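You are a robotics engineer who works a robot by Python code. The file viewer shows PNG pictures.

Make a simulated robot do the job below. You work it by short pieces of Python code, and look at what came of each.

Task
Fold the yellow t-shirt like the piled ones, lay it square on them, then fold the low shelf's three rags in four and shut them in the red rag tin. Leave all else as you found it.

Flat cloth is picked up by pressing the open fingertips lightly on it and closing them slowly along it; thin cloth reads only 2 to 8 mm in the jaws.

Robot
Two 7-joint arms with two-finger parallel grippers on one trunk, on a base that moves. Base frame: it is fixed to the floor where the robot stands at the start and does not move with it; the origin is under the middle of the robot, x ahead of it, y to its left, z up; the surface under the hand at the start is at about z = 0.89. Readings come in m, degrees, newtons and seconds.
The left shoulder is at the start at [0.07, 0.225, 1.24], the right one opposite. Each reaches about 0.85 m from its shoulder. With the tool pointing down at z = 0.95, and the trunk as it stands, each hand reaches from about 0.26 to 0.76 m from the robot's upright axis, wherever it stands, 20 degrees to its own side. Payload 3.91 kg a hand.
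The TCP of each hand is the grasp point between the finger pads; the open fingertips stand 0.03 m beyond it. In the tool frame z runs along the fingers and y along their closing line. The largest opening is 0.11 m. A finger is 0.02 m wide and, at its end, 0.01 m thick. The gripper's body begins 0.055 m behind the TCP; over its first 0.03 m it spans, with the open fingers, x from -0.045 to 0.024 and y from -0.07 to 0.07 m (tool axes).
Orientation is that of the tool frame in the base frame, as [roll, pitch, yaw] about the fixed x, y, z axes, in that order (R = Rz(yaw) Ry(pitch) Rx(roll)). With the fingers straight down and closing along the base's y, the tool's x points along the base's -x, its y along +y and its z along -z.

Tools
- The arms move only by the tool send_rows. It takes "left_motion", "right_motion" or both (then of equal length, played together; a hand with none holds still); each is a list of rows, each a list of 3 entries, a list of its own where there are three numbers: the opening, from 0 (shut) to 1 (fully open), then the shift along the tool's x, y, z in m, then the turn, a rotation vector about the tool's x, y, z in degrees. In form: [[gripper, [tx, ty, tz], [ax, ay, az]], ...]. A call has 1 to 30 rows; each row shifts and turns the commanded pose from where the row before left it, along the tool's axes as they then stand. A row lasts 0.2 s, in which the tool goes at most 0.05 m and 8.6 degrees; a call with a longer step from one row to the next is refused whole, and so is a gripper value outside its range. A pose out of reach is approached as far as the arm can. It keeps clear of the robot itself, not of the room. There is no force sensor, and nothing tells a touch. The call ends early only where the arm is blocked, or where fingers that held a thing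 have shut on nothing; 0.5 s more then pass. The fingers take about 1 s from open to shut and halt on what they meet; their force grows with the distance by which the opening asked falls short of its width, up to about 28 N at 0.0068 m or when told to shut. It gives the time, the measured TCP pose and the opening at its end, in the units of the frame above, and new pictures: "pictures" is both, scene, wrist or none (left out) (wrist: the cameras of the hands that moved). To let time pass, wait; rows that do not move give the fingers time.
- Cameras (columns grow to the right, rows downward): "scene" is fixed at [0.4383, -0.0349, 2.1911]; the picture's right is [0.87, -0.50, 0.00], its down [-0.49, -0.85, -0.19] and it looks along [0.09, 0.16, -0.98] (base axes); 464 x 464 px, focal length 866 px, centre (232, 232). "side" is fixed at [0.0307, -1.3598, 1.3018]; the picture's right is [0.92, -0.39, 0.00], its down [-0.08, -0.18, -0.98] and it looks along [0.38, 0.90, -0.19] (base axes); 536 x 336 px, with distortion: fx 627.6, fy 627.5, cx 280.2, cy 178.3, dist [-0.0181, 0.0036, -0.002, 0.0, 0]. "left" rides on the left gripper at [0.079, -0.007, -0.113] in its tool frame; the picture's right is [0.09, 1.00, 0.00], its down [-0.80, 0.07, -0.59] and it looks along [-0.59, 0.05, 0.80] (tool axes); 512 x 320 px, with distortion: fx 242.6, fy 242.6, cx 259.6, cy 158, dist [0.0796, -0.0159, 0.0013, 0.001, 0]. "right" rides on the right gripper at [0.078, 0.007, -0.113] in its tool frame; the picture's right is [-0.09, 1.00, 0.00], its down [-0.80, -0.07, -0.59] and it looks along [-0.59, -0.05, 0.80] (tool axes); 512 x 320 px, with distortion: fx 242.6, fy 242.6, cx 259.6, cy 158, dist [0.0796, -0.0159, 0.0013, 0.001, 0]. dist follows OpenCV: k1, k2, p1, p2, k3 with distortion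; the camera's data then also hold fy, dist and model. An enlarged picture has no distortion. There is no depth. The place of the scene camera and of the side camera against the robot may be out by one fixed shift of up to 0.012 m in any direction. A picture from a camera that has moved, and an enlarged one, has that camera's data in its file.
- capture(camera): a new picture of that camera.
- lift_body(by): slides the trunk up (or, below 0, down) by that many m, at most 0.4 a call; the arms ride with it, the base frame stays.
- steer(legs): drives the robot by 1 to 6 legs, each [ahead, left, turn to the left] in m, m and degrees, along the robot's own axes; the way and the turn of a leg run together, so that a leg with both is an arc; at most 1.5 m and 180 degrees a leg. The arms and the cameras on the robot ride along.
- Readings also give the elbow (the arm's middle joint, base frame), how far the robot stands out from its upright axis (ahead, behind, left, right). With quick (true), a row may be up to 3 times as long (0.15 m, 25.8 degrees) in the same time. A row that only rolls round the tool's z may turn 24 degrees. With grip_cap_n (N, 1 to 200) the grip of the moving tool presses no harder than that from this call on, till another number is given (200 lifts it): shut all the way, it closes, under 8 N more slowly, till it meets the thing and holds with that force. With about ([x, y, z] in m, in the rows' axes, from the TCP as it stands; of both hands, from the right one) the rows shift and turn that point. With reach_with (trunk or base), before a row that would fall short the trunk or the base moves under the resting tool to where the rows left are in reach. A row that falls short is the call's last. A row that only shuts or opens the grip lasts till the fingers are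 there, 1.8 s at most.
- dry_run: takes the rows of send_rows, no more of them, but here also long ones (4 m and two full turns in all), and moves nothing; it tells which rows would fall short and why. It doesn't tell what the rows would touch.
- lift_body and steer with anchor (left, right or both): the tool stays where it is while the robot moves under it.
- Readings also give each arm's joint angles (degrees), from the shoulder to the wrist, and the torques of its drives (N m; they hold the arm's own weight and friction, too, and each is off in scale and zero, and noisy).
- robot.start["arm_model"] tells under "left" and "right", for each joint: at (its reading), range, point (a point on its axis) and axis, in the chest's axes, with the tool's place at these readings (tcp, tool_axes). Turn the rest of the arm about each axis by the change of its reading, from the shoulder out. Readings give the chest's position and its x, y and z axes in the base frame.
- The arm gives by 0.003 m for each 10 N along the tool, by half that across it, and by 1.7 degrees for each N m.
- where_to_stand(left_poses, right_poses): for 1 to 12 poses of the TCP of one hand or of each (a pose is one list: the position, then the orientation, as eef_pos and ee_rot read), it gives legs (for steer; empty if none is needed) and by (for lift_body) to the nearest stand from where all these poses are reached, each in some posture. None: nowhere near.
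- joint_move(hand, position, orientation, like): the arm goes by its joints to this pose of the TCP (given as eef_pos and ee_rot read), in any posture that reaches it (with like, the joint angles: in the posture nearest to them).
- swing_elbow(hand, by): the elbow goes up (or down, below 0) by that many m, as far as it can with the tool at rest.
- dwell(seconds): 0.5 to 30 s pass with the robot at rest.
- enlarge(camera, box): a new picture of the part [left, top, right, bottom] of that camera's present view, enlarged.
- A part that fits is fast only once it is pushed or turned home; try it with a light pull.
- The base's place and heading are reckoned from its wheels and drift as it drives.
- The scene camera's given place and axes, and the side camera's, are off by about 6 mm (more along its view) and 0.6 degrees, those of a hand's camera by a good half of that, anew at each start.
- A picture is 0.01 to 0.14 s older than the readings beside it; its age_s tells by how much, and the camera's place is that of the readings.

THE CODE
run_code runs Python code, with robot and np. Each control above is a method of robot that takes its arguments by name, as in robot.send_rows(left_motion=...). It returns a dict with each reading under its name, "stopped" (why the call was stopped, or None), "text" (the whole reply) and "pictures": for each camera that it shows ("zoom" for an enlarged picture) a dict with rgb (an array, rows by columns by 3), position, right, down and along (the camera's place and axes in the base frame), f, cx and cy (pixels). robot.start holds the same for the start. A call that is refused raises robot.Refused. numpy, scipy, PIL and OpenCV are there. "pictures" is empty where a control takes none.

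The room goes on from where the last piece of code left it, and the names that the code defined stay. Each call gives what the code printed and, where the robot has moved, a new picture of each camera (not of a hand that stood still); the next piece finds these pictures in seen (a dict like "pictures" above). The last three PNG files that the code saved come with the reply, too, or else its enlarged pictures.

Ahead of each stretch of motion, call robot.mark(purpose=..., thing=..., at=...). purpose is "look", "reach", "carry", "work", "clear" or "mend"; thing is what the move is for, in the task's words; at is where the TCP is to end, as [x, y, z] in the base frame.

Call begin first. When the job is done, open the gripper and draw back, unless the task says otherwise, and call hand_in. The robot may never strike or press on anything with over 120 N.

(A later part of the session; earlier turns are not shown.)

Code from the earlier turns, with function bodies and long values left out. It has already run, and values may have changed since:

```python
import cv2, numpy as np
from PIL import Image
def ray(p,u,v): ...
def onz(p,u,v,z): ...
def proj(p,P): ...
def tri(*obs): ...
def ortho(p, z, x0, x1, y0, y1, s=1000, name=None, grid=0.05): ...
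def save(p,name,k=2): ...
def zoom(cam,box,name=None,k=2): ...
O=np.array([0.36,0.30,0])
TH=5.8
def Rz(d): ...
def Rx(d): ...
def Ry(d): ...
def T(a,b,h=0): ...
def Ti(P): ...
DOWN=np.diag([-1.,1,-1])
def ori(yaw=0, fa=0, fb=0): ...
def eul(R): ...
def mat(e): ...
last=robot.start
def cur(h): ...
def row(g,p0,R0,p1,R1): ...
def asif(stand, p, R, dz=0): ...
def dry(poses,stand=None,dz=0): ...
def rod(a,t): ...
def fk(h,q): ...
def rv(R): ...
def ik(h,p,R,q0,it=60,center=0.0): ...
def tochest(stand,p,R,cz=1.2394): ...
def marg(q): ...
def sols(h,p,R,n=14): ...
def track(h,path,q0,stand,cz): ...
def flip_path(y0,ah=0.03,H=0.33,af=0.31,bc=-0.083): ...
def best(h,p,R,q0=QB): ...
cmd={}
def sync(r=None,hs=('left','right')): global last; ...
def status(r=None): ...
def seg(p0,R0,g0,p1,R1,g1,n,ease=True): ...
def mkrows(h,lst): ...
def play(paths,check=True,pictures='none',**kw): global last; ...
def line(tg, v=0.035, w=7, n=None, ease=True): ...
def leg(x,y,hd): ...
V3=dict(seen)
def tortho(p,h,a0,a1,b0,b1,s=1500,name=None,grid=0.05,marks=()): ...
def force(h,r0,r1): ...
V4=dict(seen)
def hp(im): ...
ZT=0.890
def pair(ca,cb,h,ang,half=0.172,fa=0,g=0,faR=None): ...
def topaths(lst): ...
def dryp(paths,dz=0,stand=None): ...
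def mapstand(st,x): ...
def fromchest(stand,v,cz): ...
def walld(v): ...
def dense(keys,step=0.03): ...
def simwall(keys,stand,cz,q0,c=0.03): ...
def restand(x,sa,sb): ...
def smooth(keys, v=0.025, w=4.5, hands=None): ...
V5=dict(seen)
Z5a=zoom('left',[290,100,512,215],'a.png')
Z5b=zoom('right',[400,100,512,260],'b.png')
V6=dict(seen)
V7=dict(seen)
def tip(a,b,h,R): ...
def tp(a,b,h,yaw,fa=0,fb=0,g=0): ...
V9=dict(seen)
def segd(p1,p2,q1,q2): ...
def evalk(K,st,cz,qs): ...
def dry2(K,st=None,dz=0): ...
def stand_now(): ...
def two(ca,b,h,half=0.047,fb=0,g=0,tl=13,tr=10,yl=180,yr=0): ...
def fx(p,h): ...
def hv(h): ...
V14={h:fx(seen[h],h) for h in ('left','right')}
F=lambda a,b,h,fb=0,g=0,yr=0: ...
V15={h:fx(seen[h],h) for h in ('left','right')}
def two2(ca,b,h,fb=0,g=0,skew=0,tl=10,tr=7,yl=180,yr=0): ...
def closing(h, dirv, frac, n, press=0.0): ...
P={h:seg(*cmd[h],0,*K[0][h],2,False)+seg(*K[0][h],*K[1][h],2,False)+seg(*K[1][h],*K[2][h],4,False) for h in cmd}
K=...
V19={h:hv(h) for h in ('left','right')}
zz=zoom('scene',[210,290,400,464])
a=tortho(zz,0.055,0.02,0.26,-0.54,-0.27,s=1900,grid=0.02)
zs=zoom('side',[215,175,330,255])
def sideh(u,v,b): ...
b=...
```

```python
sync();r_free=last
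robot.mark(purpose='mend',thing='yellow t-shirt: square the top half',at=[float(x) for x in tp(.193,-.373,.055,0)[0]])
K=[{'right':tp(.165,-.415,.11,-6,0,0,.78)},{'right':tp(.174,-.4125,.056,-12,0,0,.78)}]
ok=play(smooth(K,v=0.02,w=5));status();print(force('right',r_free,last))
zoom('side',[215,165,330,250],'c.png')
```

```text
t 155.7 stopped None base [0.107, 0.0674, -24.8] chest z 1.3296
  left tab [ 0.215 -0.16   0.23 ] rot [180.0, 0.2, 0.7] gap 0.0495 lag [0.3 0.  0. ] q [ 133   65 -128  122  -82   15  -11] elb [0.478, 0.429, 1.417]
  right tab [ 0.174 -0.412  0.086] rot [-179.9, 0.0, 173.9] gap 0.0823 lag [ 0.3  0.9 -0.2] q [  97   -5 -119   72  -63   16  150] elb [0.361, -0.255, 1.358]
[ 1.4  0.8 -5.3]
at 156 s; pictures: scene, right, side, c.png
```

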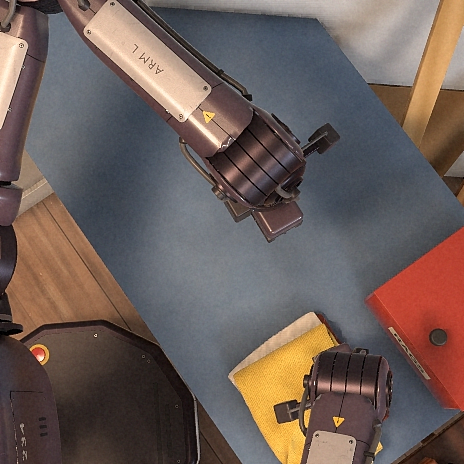

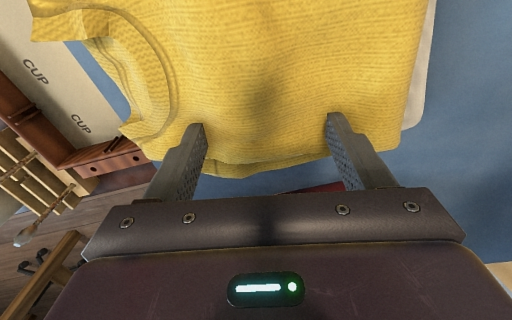

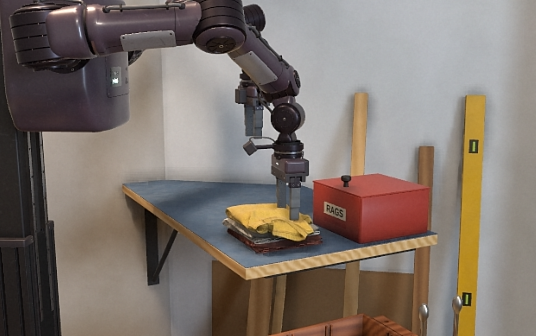

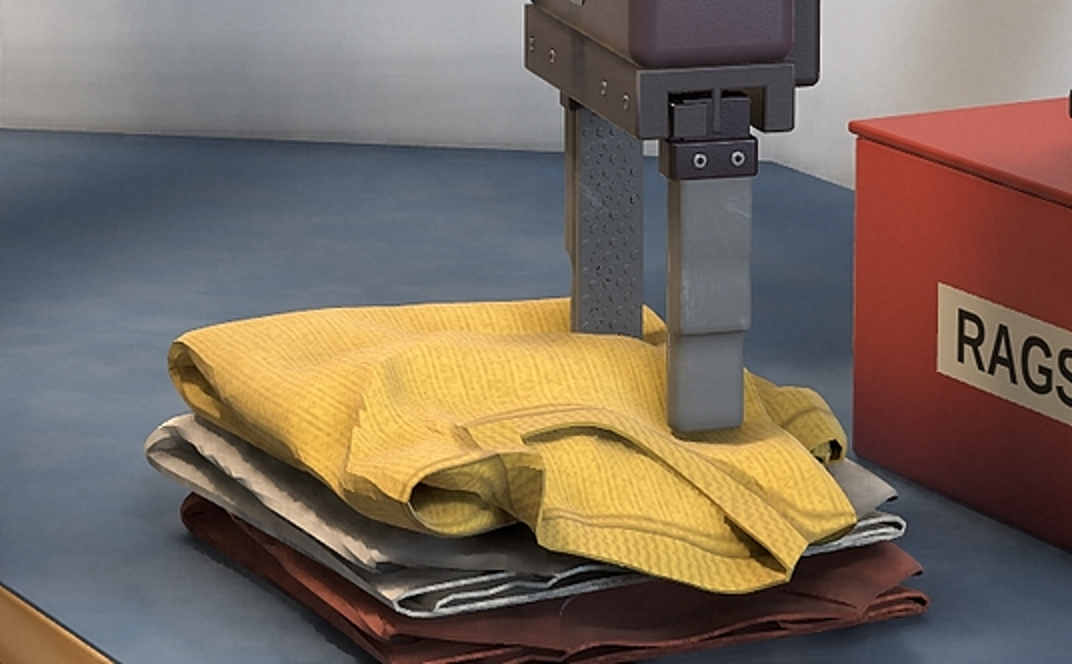

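```python
K=[{'right':tp(.176,-.410,.0535,-11,0,0,.78)},{'right':tp(.188,-.385,.0535,-4,0,0,.78)}]
ok=play(smooth(K,v=0.006,w=3));status()
zoom('side',[215,165,330,250],'c.png')
zz=zoom('scene',[210,290,400,464]);tortho(zz,0.055,0.02,0.26,-0.54,-0.27,s=2400,grid=0.02,name='a.png')
```

```text
t 157.4 stopped None base [0.107, 0.0674, -24.8] chest z 1.3303
  left tab [ 0.215 -0.159  0.23 ] rot [180.0, 0.2, 0.7] gap 0.0495 lag [ 0.2  0.3 -0.2] q [ 133   65 -128  122  -82   15  -11] elb [0.478, 0.429, 1.417]
  right tab [ 0.188 -0.384  0.084] rot [-180.0, 0.0, -178.3] gap 0.0854 lag [-0.5  0.8  0. ] q [  95  -10 -118   66  -66   16  142] elb [0.368, -0.229, 1.346]
at 158 s; pictures: scene, right, side, c.png, a.png
```

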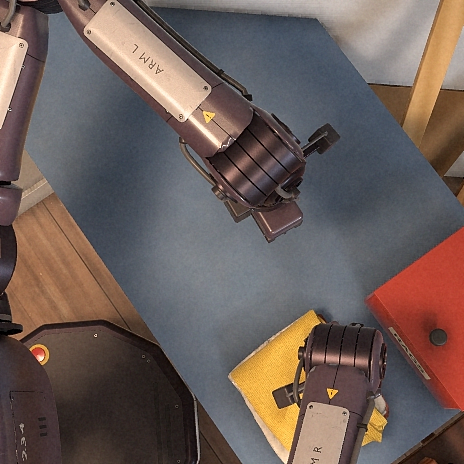

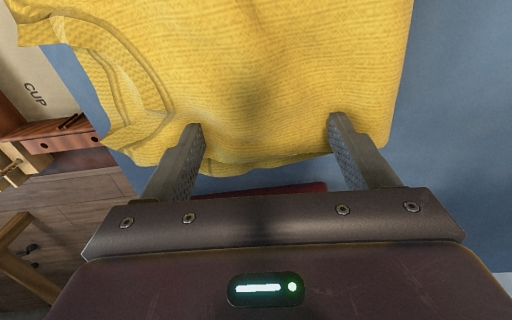

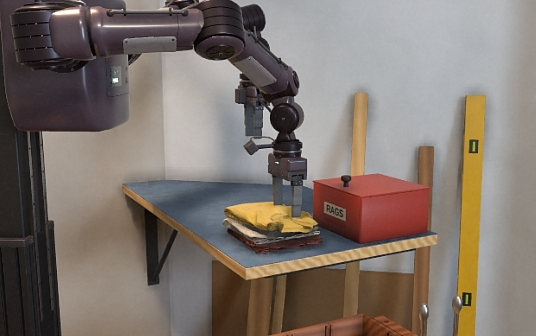

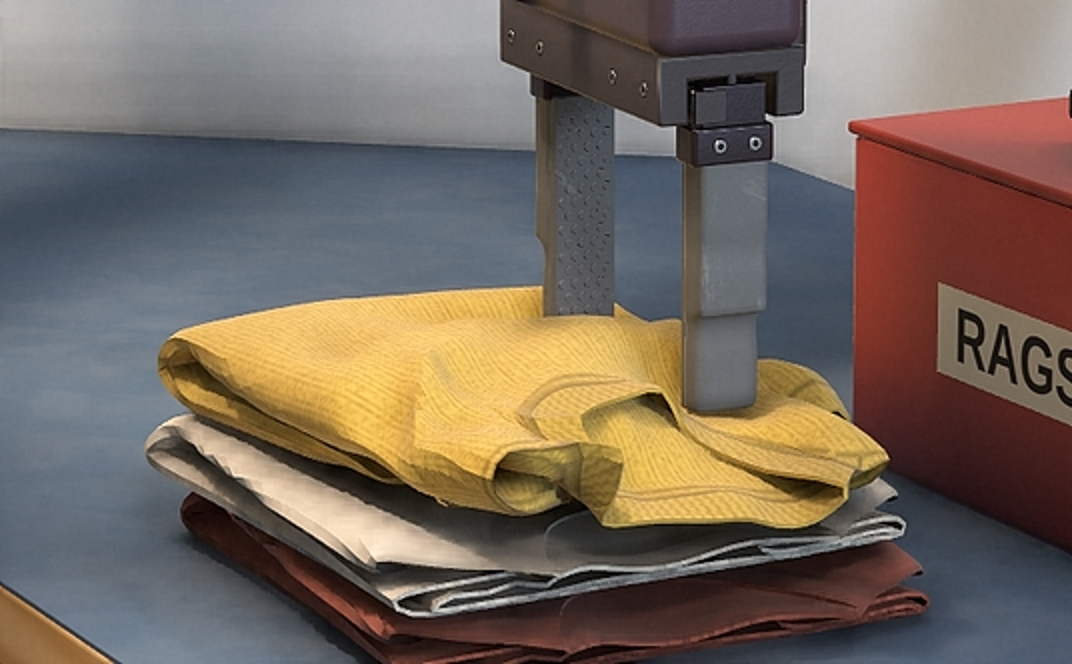

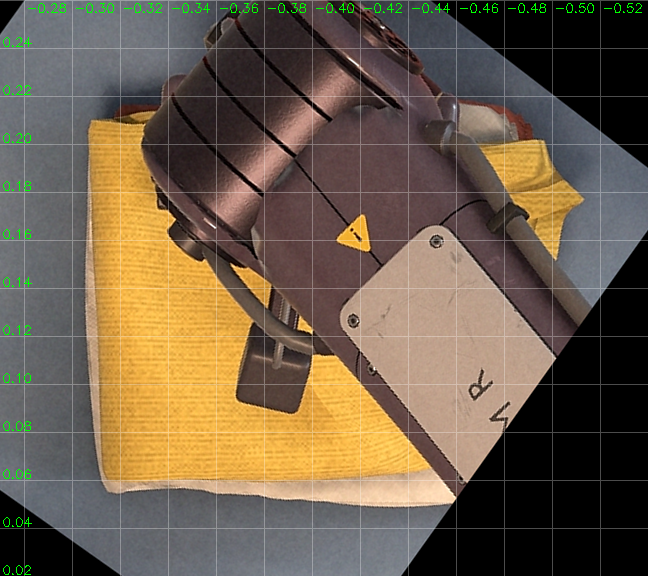

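```python
robot.mark(purpose='clear',thing='yellow t-shirt',at=[float(x) for x in tp(.06,-.43,.2,15)[0]])
K=[{'right':tp(.188,-.385,.09,-3,0,0,.78)},{'right':tp(.13,-.41,.16,5,0,0,.9)},{'right':tp(.045,-.43,.20,12,0,0,1)}]
ok=play(smooth(K,v=0.028,w=5));status()
zoom('side',[215,175,330,255],'c.png')
V20={h:hv(h) for h in ('left','right')}
zz=zoom('scene',[210,290,400,464])
a=tortho(zz,0.055,0.02,0.26,-0.54,-0.27,s=1900,grid=0.02);b=tortho(fx(zoom('right',[170,50,370,200]),'right'),0.055,0.02,0.26,-0.54,-0.27,s=1900,grid=0.02)
Image.fromarray(np.hstack([a,b])).save('a.png')
```

```text
t 160.3 stopped None base [0.107, 0.0674, -24.8] chest z 1.3297
  left tab [ 0.215 -0.159  0.23 ] rot [180.0, 0.2, 0.7] gap 0.0495 lag [ 0.5  0.1 -0.1] q [ 133   65 -128  122  -82   15  -12] elb [0.478, 0.429, 1.417]
  right tab [ 0.045 -0.429  0.23 ] rot [-179.8, -0.1, -162.1] gap 0.11 lag [-0.3  0.5  0.1] q [ 119   18 -109  114  -70   21  142] elb [0.276, -0.346, 1.466]
at 160 s; pictures: scene, right, side, c.png, a.png
```

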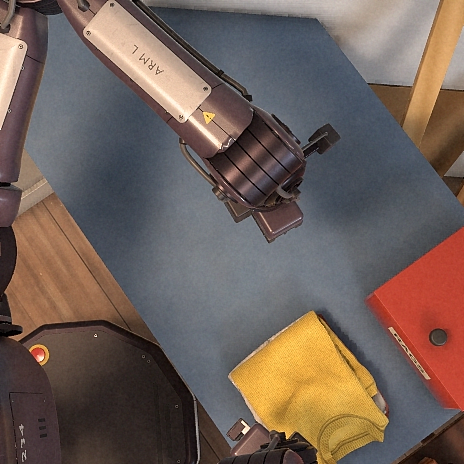

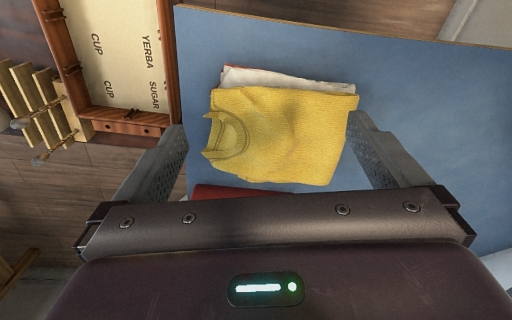

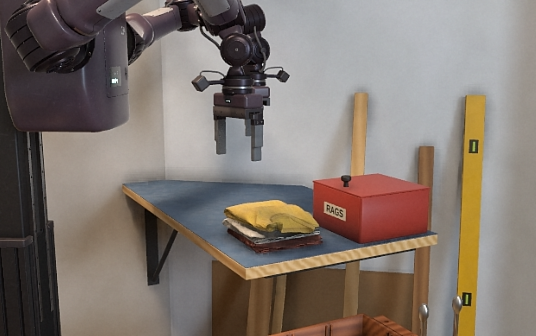

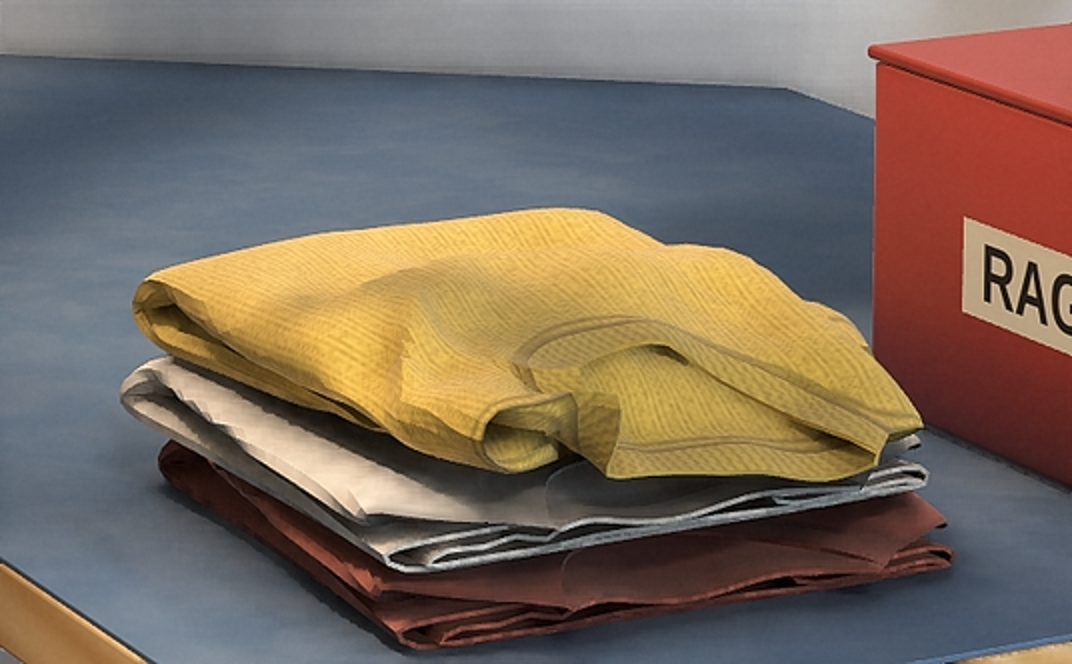

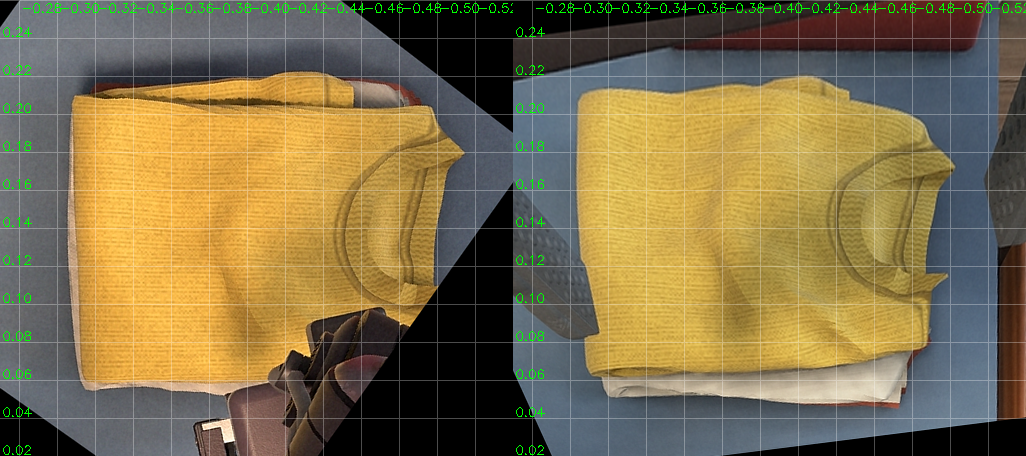

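```python
save(V6['left'],'a.png');save(V7['right'],'b.png');save(V14['left'],'c.png')
print('grey',tri((fx(V5['left'],'left'),335,178),(fx(V4['left'],'left'),335,178))[0] if 0 else '')
A=fx(Z5a,'left');B=fx(Z5b,'right')
print('pink',tri((B,665/2,298/2),(V15['left'],245,187)))
print('grey',tri((A,250/2,470/2),(fx(V9['left'],'left'),478,218)))
for z in (0.0,):
    print('feet',onz(B,712/2,35/2,0),onz(fx(V7['right'],'right'),416,100,0),onz(fx(V3['left'],'left'),179,169,0),onz(fx(V3['left'],'left'),331,176,0))
for z in (0.3,0.4,0.5):
    print(z,'shelf front',onz(A,50/2,505/2,z),onz(A,1003/2,120/2,z),onz(B,932/2,195/2,z),'back',onz(B,985/2,345/2,z),'rags',onz(A,250/2,470/2,z),onz(A,460/2,440/2,z),onz(B,760/2,320/2,z))
```

```text
grey 
pink (array([-0.324, -0.093,  0.459]), [0.0055, 0.0055])
grey (array([-0.463,  0.307,  0.482]), [0.0046, 0.0046])
feet [-0.379 -0.38   0.   ] [-0.477  0.526  0.   ] [-0.495  0.534  0.   ] [-0.376 -0.398  0.   ]
0.3 shelf front [-0.609  0.539  0.3  ] [-0.502 -0.479  0.3  ] [-0.525 -0.445  0.3  ] back [-0.86  -0.476  0.3  ] rags [-0.655  0.3    0.3  ] [-0.711  0.063  0.3  ] [-0.626 -0.225  0.3  ]
0.4 shelf front [-0.509  0.518  0.4  ] [-0.412 -0.404  0.4  ] [-0.404 -0.391  0.4  ] back [-0.708 -0.419  0.4  ] rags [-0.55   0.302  0.4  ] [-0.602  0.087  0.4  ] [-0.496 -0.191  0.4  ]
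0.5 shelf front [-0.409  0.497  0.5  ] [-0.322 -0.33   0.5  ] [-0.284 -0.337  0.5  ] back [-0.557 -0.362  0.5  ] rags [-0.446  0.303  0.5  ] [-0.492  0.111  0.5  ] [-0.366 -0.157  0.5  ]
at 160 s; pictures: a.png, b.png, c.png
```

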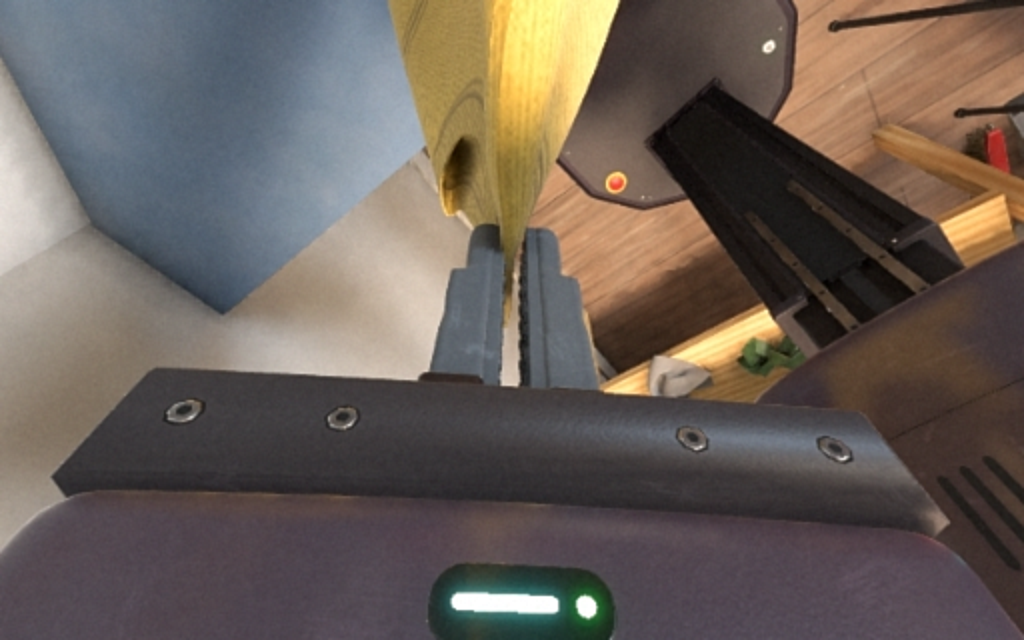

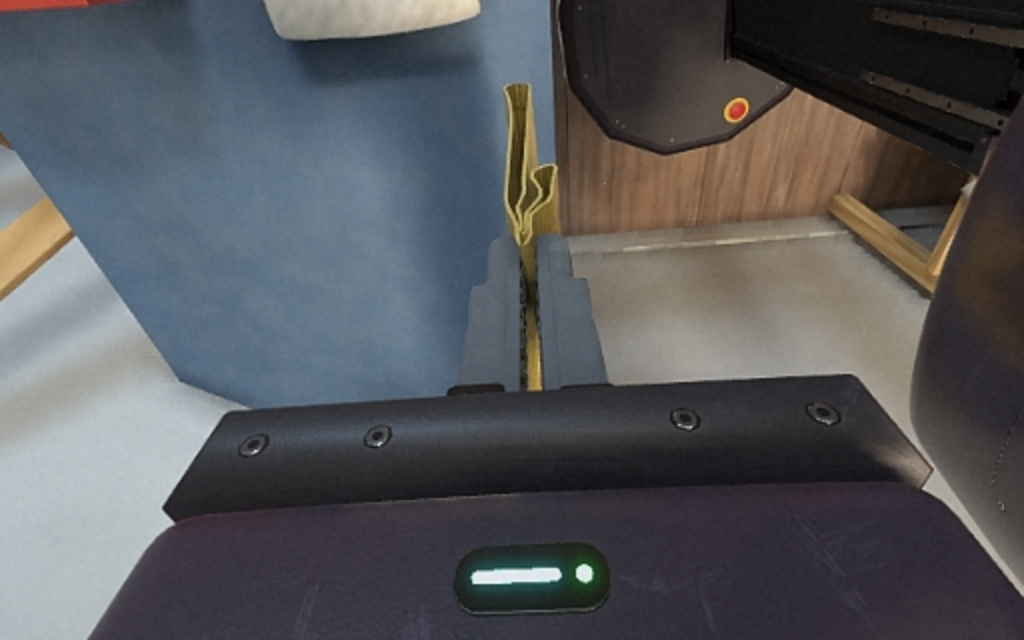

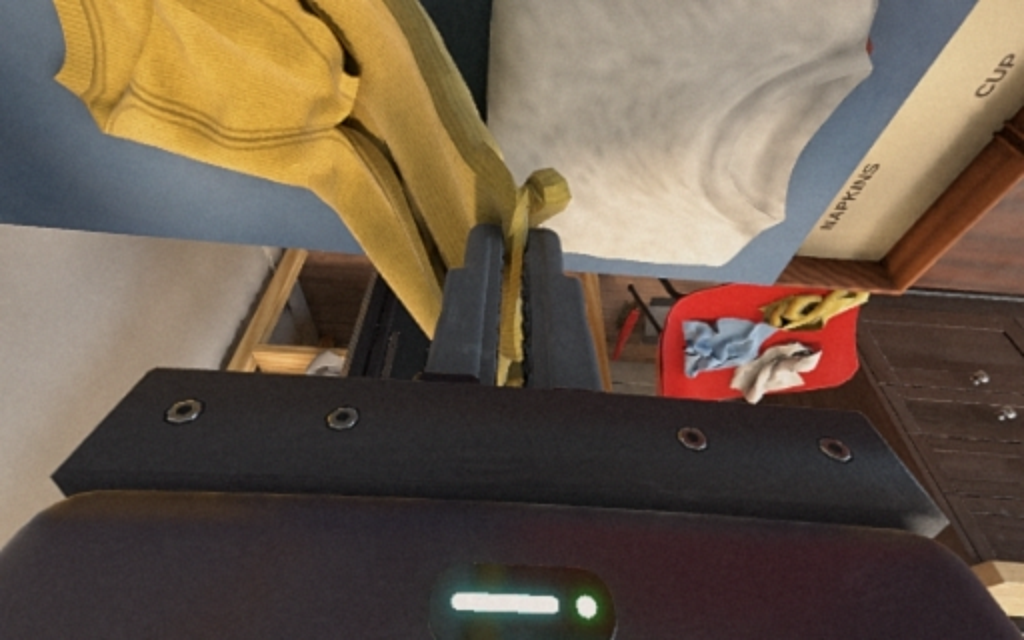

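```python
def B(x,y,z):
    bx,by,hd=last['robot x, y, heading'];return np.array([bx,by,0])+Rz(hd)@np.array([x,y,z])
def Bi(P):
    bx,by,hd=last['robot x, y, heading'];return Rz(-hd)@(np.array(P)-np.array([bx,by,0]))
def oriB(yaw=0,fa=0,fb=0):return Rz(last['robot x, y, heading'][2])@Ry(-fa)@Rx(fb)@Rz(yaw)@DOWN
sync()
print(Bi(cmd['left'][0]),Bi(cmd['right'][0]))
K=[{'left':(B(.36,.22,1.16),oriB(255),.7),'right':(B(.375,-.08,1.15),oriB(44),.9)},
   {'left':(B(.365,.11,1.18),oriB(312),.8),'right':(B(.365,-.11,1.18),oriB(46),.8)}]
P=smooth(K,v=0.03,w=7)
robot.mark(purpose='reach',thing="the low shelf's rags",at=[-0.45,0.1,0.5])
ok=play(P);status();print(last['stands out'],Bi(last['left_elbow']),Bi(last['right_elbow']))
```

```text
[0.399 0.29  1.12 ] [ 0.389 -0.03   1.12 ]
t 164.2 stopped None base [0.107, 0.0674, -24.8] chest z 1.3299
  left tab [ 0.094 -0.298  0.29 ] rot [-180.0, 0.2, 107.4] gap 0.0866 lag [-0.6 -1.1 -0.2] q [ 134   36 -113  128  -72   30  132] elb [0.501, 0.303, 1.502]
  right tab [-0.018 -0.487  0.289] rot [179.8, -0.1, -159.0] gap 0.0881 lag [-0.6 -0.7 -0.8] q [ 134   34 -113  127  -70   31  135] elb [0.183, -0.389, 1.506]
[0.42, 0.26, 0.46, 0.45] [0.259 0.379 1.502] [ 0.26  -0.382  1.506]
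at 164 s; pictures: scene, right, left, side
```

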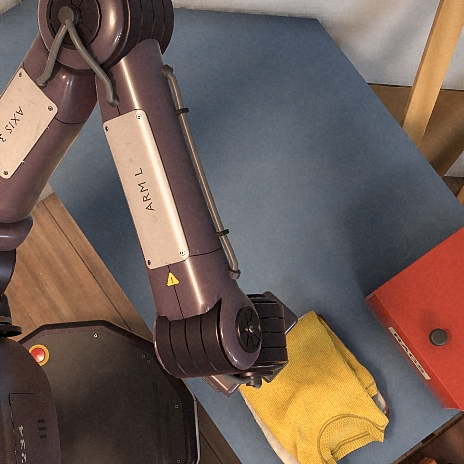

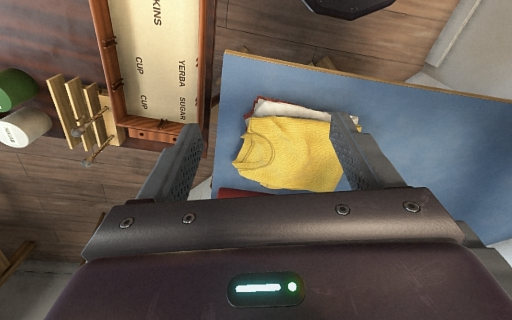

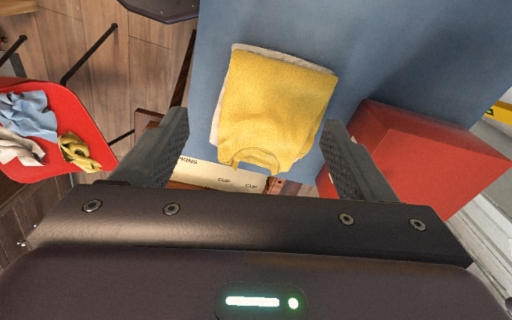

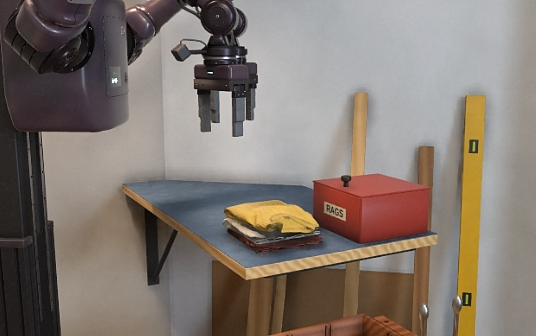

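```python
r=robot.steer(legs=[[0,0,-65]]);sync(r);status()
V21={h:hv(h) for h in ('left','right')}
save(V21['left'],'a.png')
```

```text
t 167.3 stopped None base [0.1052, 0.064, -90.3] chest z 1.3299
  left tab [-0.204 -0.585  0.29 ] rot [-180.0, 0.1, 41.8] gap 0.0866 lag [0. 0. 0.] q [ 134   36 -113  128  -72   30  132] elb [0.489, -0.197, 1.502]
  right tab [-0.422 -0.562  0.289] rot [179.8, 0.0, 135.6] gap 0.0881 lag [0. 0. 0.] q [ 134   34 -113  127  -70   31  135] elb [-0.273, -0.195, 1.506]
at 167 s; pictures: scene, right, left, side, a.png
```

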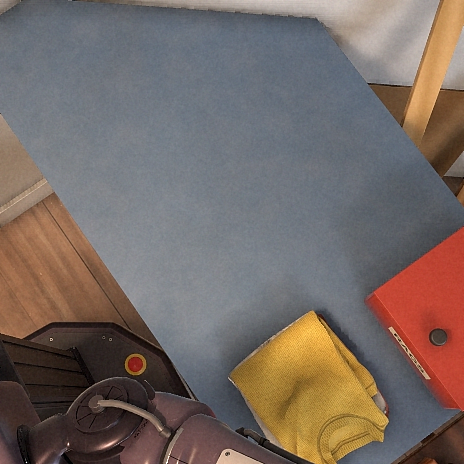

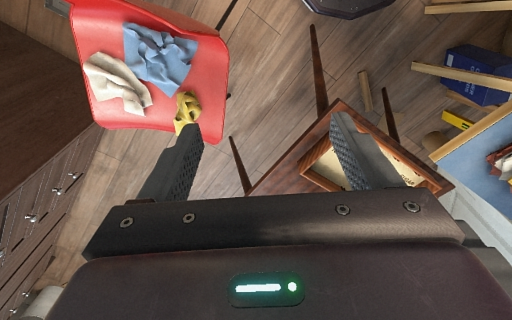

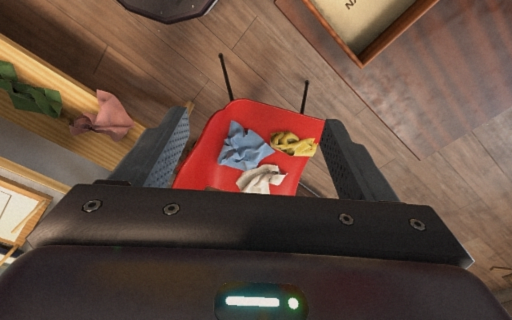

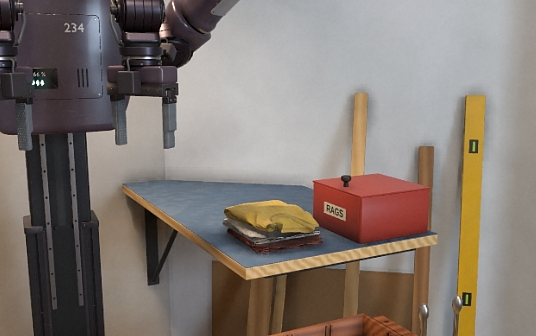

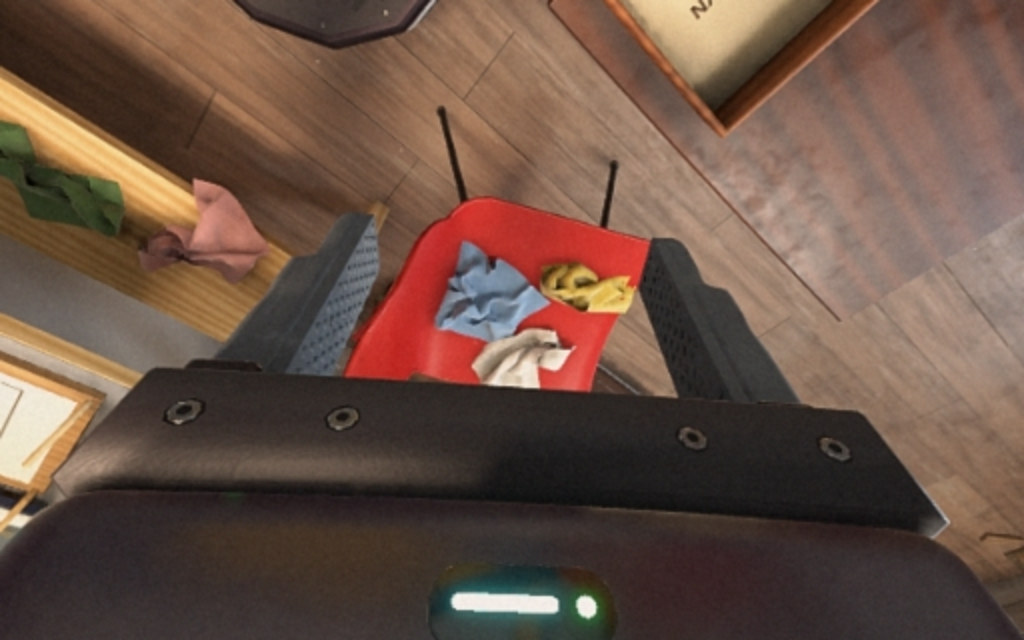

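```python
Z21=fx(zoom('left',[0,20,220,290],'a.png'),'left')
Bz=fx(Z5b,'right');Az=fx(Z5a,'left')
print('pink tip',tri((Bz,665/2,298/2),(V21['left'],193/2,180/2)))
print('pink tip2',tri((fx(V6['right'],'right'),422,168),(V21['left'],193/2,180/2)))
print('pink far',tri((Bz,838/2,322/2),(V21['left'],235/2,283/2)))
for z in (0.35,0.4,0.45,0.5):
    print(z,onz(V21['left'],0,35,z),onz(V21['left'],140,125,z),'|',onz(Az,50/2,505/2,z),onz(Az,1003/2,120/2,z),onz(Bz,932/2,195/2,z))
for z in (0.6,0.7,0.8,0.9):
    print(z,'upper',onz(V21['left'],0,158,z),onz(V21['left'],70,189,z),'|',onz(Bz,830/2,612/2,z),onz(Bz,1020/2,540/2,z))
```

```text
pink tip (array([-0.396, -0.097,  0.404]), [0.009, 0.009])
pink tip2 (array([-0.41 , -0.095,  0.385]), [0.0099, 0.0099])
pink far (array([-0.529, -0.256,  0.428]), [0.0081, 0.0081])
0.35 [-0.491  0.211  0.35 ] [-0.463 -0.274  0.35 ] | [-0.559  0.528  0.35 ] [-0.457 -0.442  0.35 ] [-0.465 -0.418  0.35 ]
0.4 [-0.451  0.187  0.4  ] [-0.424 -0.272  0.4  ] | [-0.509  0.518  0.4  ] [-0.412 -0.404  0.4  ] [-0.404 -0.391  0.4  ]
0.45 [-0.41   0.163  0.45 ] [-0.385 -0.271  0.45 ] | [-0.459  0.507  0.45 ] [-0.367 -0.367  0.45 ] [-0.344 -0.364  0.45 ]
0.5 [-0.37   0.139  0.5  ] [-0.346 -0.269  0.5  ] | [-0.409  0.497  0.5  ] [-0.322 -0.33   0.5  ] [-0.284 -0.337  0.5  ]
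0.6 upper [-0.714 -0.027  0.6  ] [-0.7  -0.24  0.6 ] | [-0.827 -0.097  0.6  ] [-0.795 -0.309  0.6  ]
0.7 upper [-0.572 -0.059  0.7  ] [-0.56  -0.241  0.7  ] | [-0.62  -0.067  0.7  ] [-0.592 -0.251  0.7  ]
0.8 upper [-0.43 -0.09  0.8 ] [-0.42  -0.242  0.8  ] | [-0.412 -0.037  0.8  ] [-0.389 -0.193  0.8  ]
0.9 upper [-0.288 -0.122  0.9  ] [-0.28  -0.242  0.9  ] | [-0.205 -0.006  0.9  ] [-0.185 -0.135  0.9  ]
at 167 s; pictures: a.png
```

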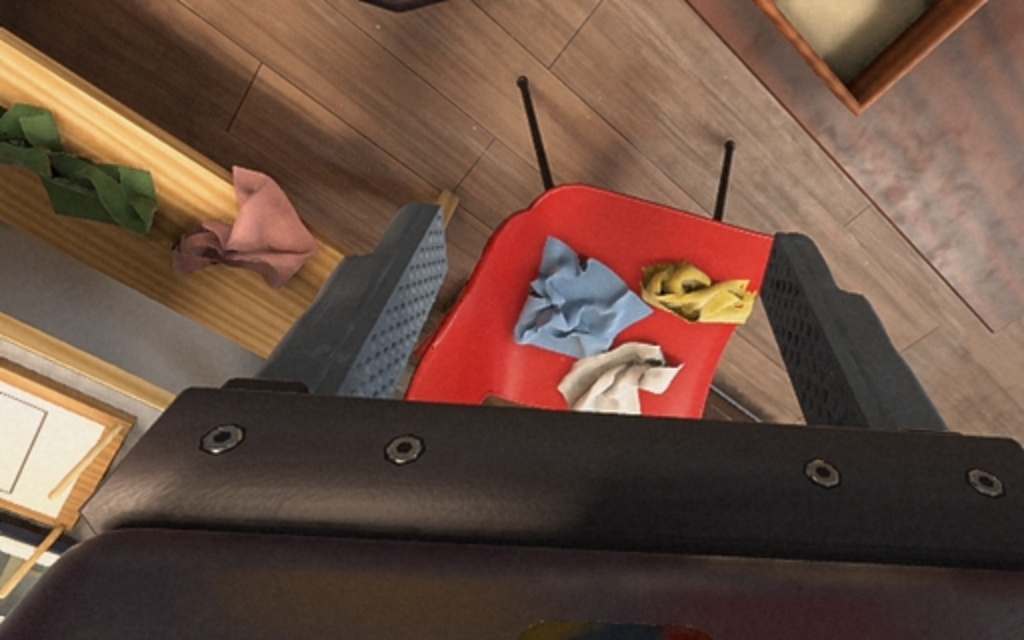

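```python
r=robot.swing_elbow(hand='right',by=0.06);sync(r);print(r['text'][:200]);e=Bi(last['right_elbow']);print(e,np.hypot(*e[:2]),last['stands out'])
if np.hypot(*e[:2])<0.43:
    r=robot.steer(legs=[[0,0,-84]]);sync(r);status()
    V22={h:hv(h) for h in ('left','right')}
    save(V22['left'],'a.png');save(V22['right'],'b.png')
```

```text
t: 168.4
left_eef_pos: [0.2178, -0.3019, 1.1798]
left_ee_rot: [-180.0, 0.2, 41.8]
left_finger_gap: 0.0866
left_joint angles: [134.4, 35.8, -112.9, 127.8, -71.6, 30.3, 132.1]
left_joint torques: [10.48
[ 0.214 -0.339  1.569] 0.4008491486831424 [0.42, 0.26, 0.46, 0.41]
t 172.2 stopped None base [0.1044, 0.0634, -175.7] chest z 1.33
  left tab [-0.644 -0.316  0.29 ] rot [-180.0, 0.1, -43.3] gap 0.0866 lag [0. 0. 0.] q [ 134   36 -113  128  -72   30  132] elb [-0.121, -0.341, 1.503]
  right tab [-0.639 -0.096  0.289] rot [179.8, 0.0, 50.5] gap 0.0881 lag [0. 0. 0.] q [ 152   25 -131  129  -49   37  141] elb [-0.134, 0.385, 1.568]
at 172 s; pictures: scene, right, left, side, a.png, b.png
```

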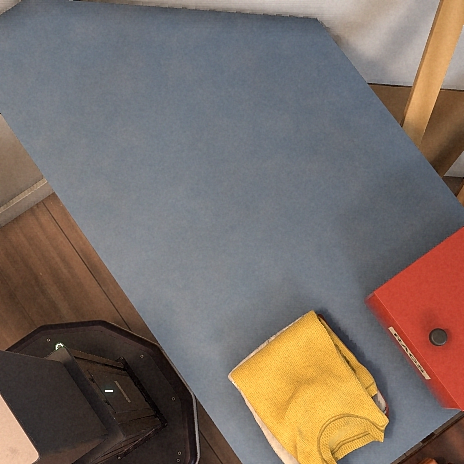

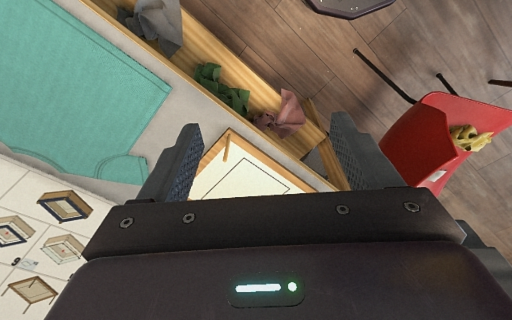

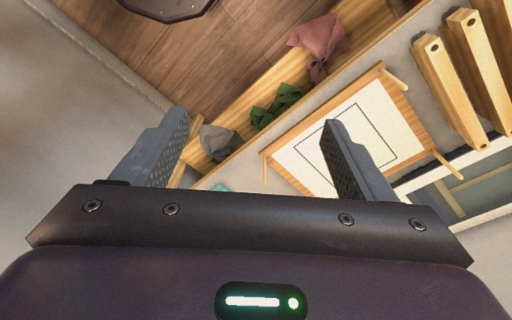

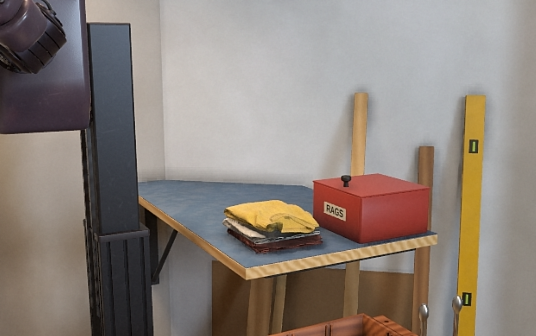

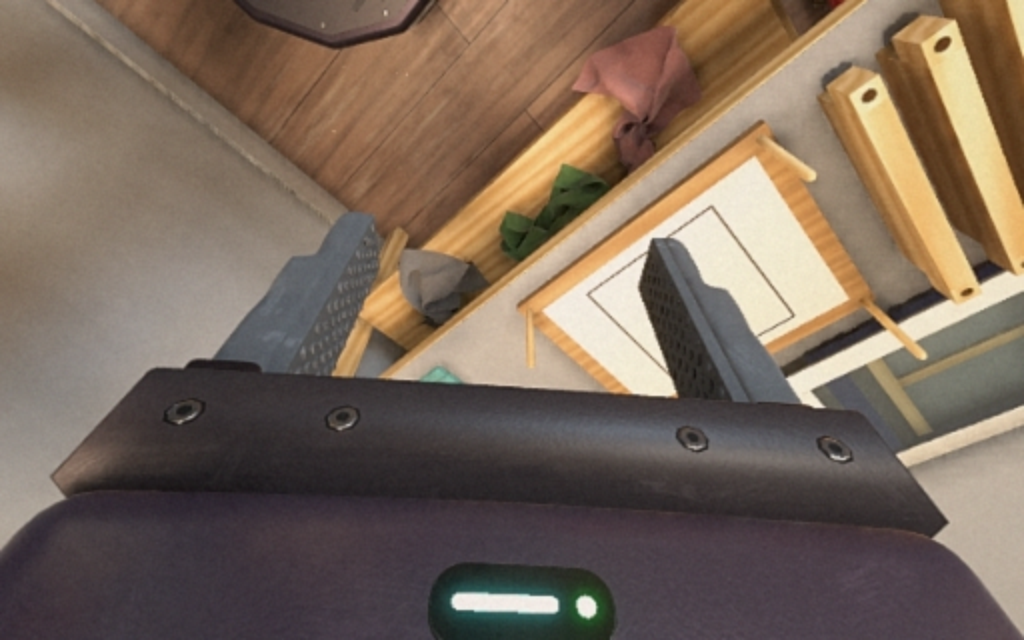

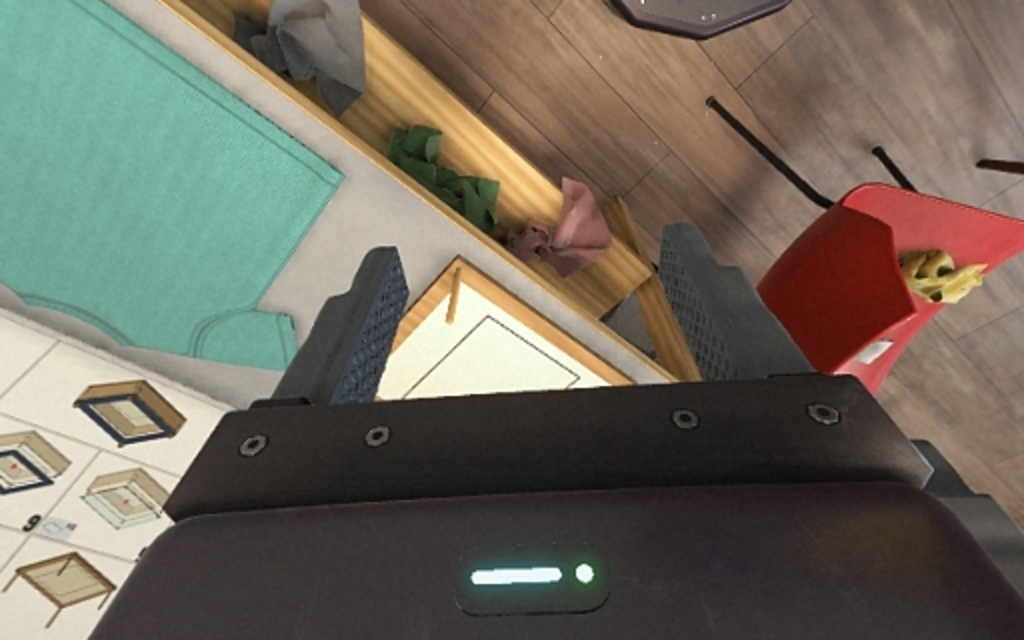

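```python
Lz=fx(zoom('left',[180,0,370,175],'a.png'),'left');Rz_=fx(zoom('right',[105,0,335,150],'b.png'),'right')
l,r_=V22['left'],V22['right']
for nm,a,b in [('pink tip',(573,88),(563,177)),('top board corner',(519,306),(459,255)),('paper rect',(587,293),(489,316)),('green right',(563,164),(499,180))]:
    X,e=tri((l,a[0]/2,a[1]/2),(r_,b[0]/2,b[1]/2));print(nm,Bi(X),e)
for z in (0.40,0.42,0.44):print(z,'front',[Bi(onz(l,u/2,v/2,z))[:2] for u,v in [(420,250),(590,97),(690,0)]],[Bi(onz(r_,u/2,v/2,z))[:2] for u,v in [(362,15),(560,190),(655,272)]])
for z in (0.78,0.82,0.86):print(z,'top front',[Bi(onz(l,u/2,v/2,z))[:2] for u,v in [(380,375),(850,0)]],[Bi(onz(r_,u/2,v/2,z))[:2] for u,v in [(175,0),(685,382)]])
```

```text
pink tip [0.497 0.113 0.42 ] [0.003, 0.003]
top board corner [ 0.537 -0.044  0.845] [0.0044, 0.0044]
paper rect [0.571 0.026 0.853] [0.003, 0.003]
green right [0.576 0.025 0.435] [0.005, 0.005]
0.4 front [array([ 0.532, -0.314]), array([0.536, 0.124]), array([0.531, 0.314])] [array([ 0.524, -0.287]), array([0.52 , 0.132]), array([0.519, 0.41 ])]
0.42 front [array([ 0.527, -0.303]), array([0.53 , 0.125]), array([0.526, 0.31 ])] [array([ 0.519, -0.284]), array([0.516, 0.125]), array([0.514, 0.397])]
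0.44 front [array([ 0.522, -0.292]), array([0.525, 0.126]), array([0.521, 0.307])] [array([ 0.514, -0.281]), array([0.511, 0.119]), array([0.509, 0.384])]
0.78 top front [array([ 0.531, -0.305]), array([0.529, 0.35 ])] [array([ 0.527, -0.353]), array([0.518, 0.342])]
0.82 top front [array([ 0.513, -0.268]), array([0.512, 0.336])] [array([ 0.509, -0.338]), array([0.501, 0.302])]
0.86 top front [array([ 0.496, -0.231]), array([0.494, 0.322])] [array([ 0.492, -0.323]), array([0.484, 0.263])]
at 172 s; pictures: a.png, b.png
```

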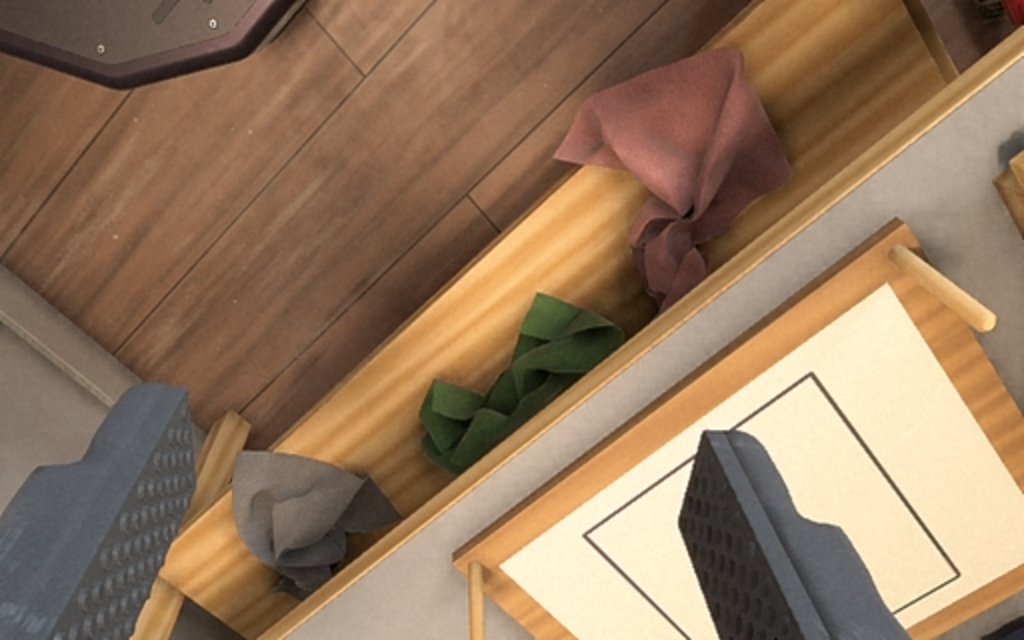

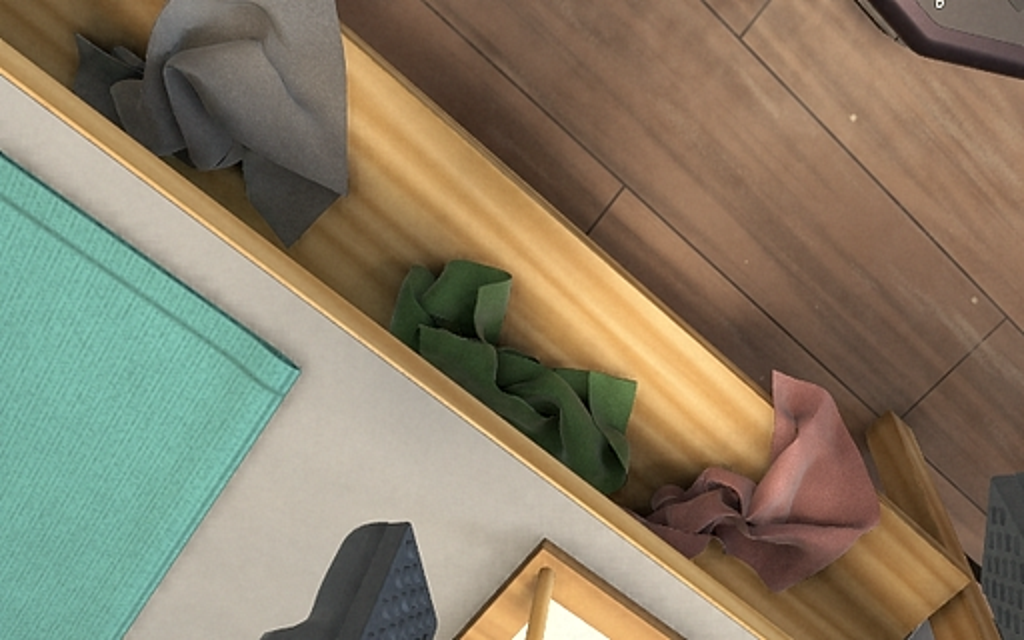

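```python
def bstatus():
    r=last;print('t',r['t'],'stopped',r['stopped'],'base',r['robot x, y, heading'],'chest z',r['chest position'][2],'out',r['stands out'])
    for h in ('left','right'):
        p=np.array(r[h+'_eef_pos']);print(' ',h,'B',Bi(p).round(4),'gap',r[h+'_finger_gap'],'lag',((p-cmd[h][0])*1000).round(1),'q',np.round(r[h+'_joint angles']).astype(int),'elb',Bi(r[h+'_elbow']))
r=robot.lift_body(by=-0.4);sync(r);bstatus()
V23={h:hv(h) for h in ('left','right')}
```

```text
t 177.6 stopped None base [0.1044, 0.0634, -175.6] chest z 0.9304 out [0.42, 0.26, 0.46, 0.41]
  left B [0.362 0.116 0.78 ] gap 0.0866 lag [0. 0. 0.] q [ 134   36 -113  128  -72   30  132] elb [0.256 0.387 1.103]
  right B [ 0.364 -0.103  0.78 ] gap 0.0881 lag [0. 0. 0.] q [ 152   25 -131  128  -49   37  140] elb [ 0.213 -0.338  1.169]
at 178 s; pictures: scene, right, left, side
```

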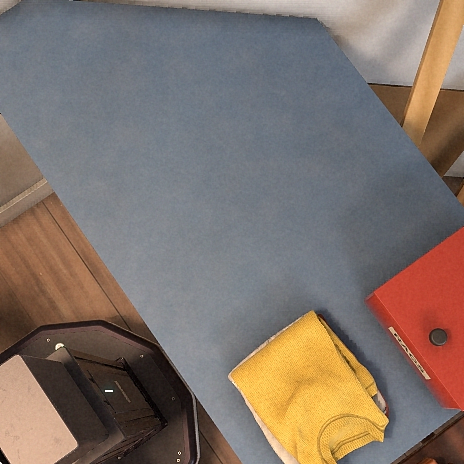

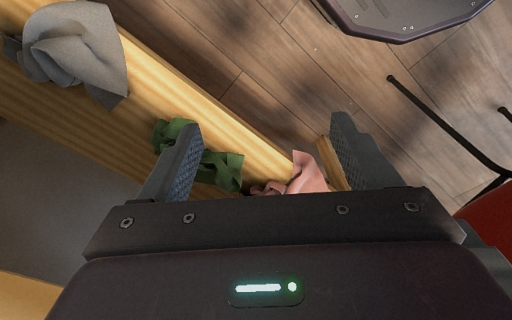

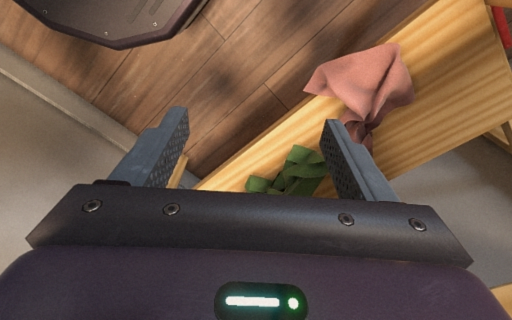

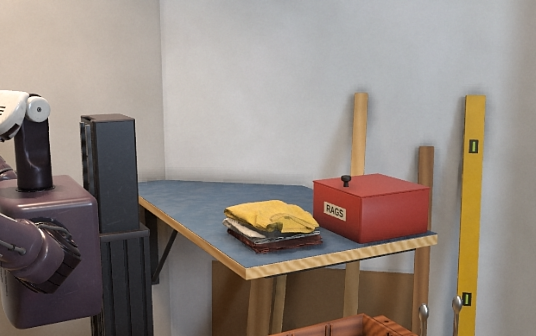

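```python
def bortho(p,z,x0,x1,y0,y1,s=2000,name=None,grid=0.05):
    global O,TH,ZT
    sv=(O,TH,ZT);bx,by,hd=last['robot x, y, heading'];O=np.array([bx,by,0]);TH=hd;ZT=0
    try:return tortho(p,z,x0,x1,y0,y1,s,name,grid)
    finally:O,TH,ZT=sv
Zp=fx(zoom('left',[290,30,430,160],'a.png'),'left')
Zg=fx(zoom('right',[0,0,150,120],'b.png'),'right')
a=bortho(V23['left'],0.43,0.45,0.75,-0.2,0.32,s=1500);b=bortho(V23['right'],0.43,0.45,0.75,-0.42,0.1,s=1500)
Image.fromarray(np.vstack([a,b])).save('c.png')
print('pink tip',Bi(tri((V23['left'],303.5,90),(V23['right'],292.5,150))[0]),tri((V23['left'],303.5,90),(V23['right'],292.5,150))[1])
```

```text
pink tip [0.499 0.111 0.417] [0.0019, 0.0019]
at 178 s; pictures: a.png, b.png, c.png
```

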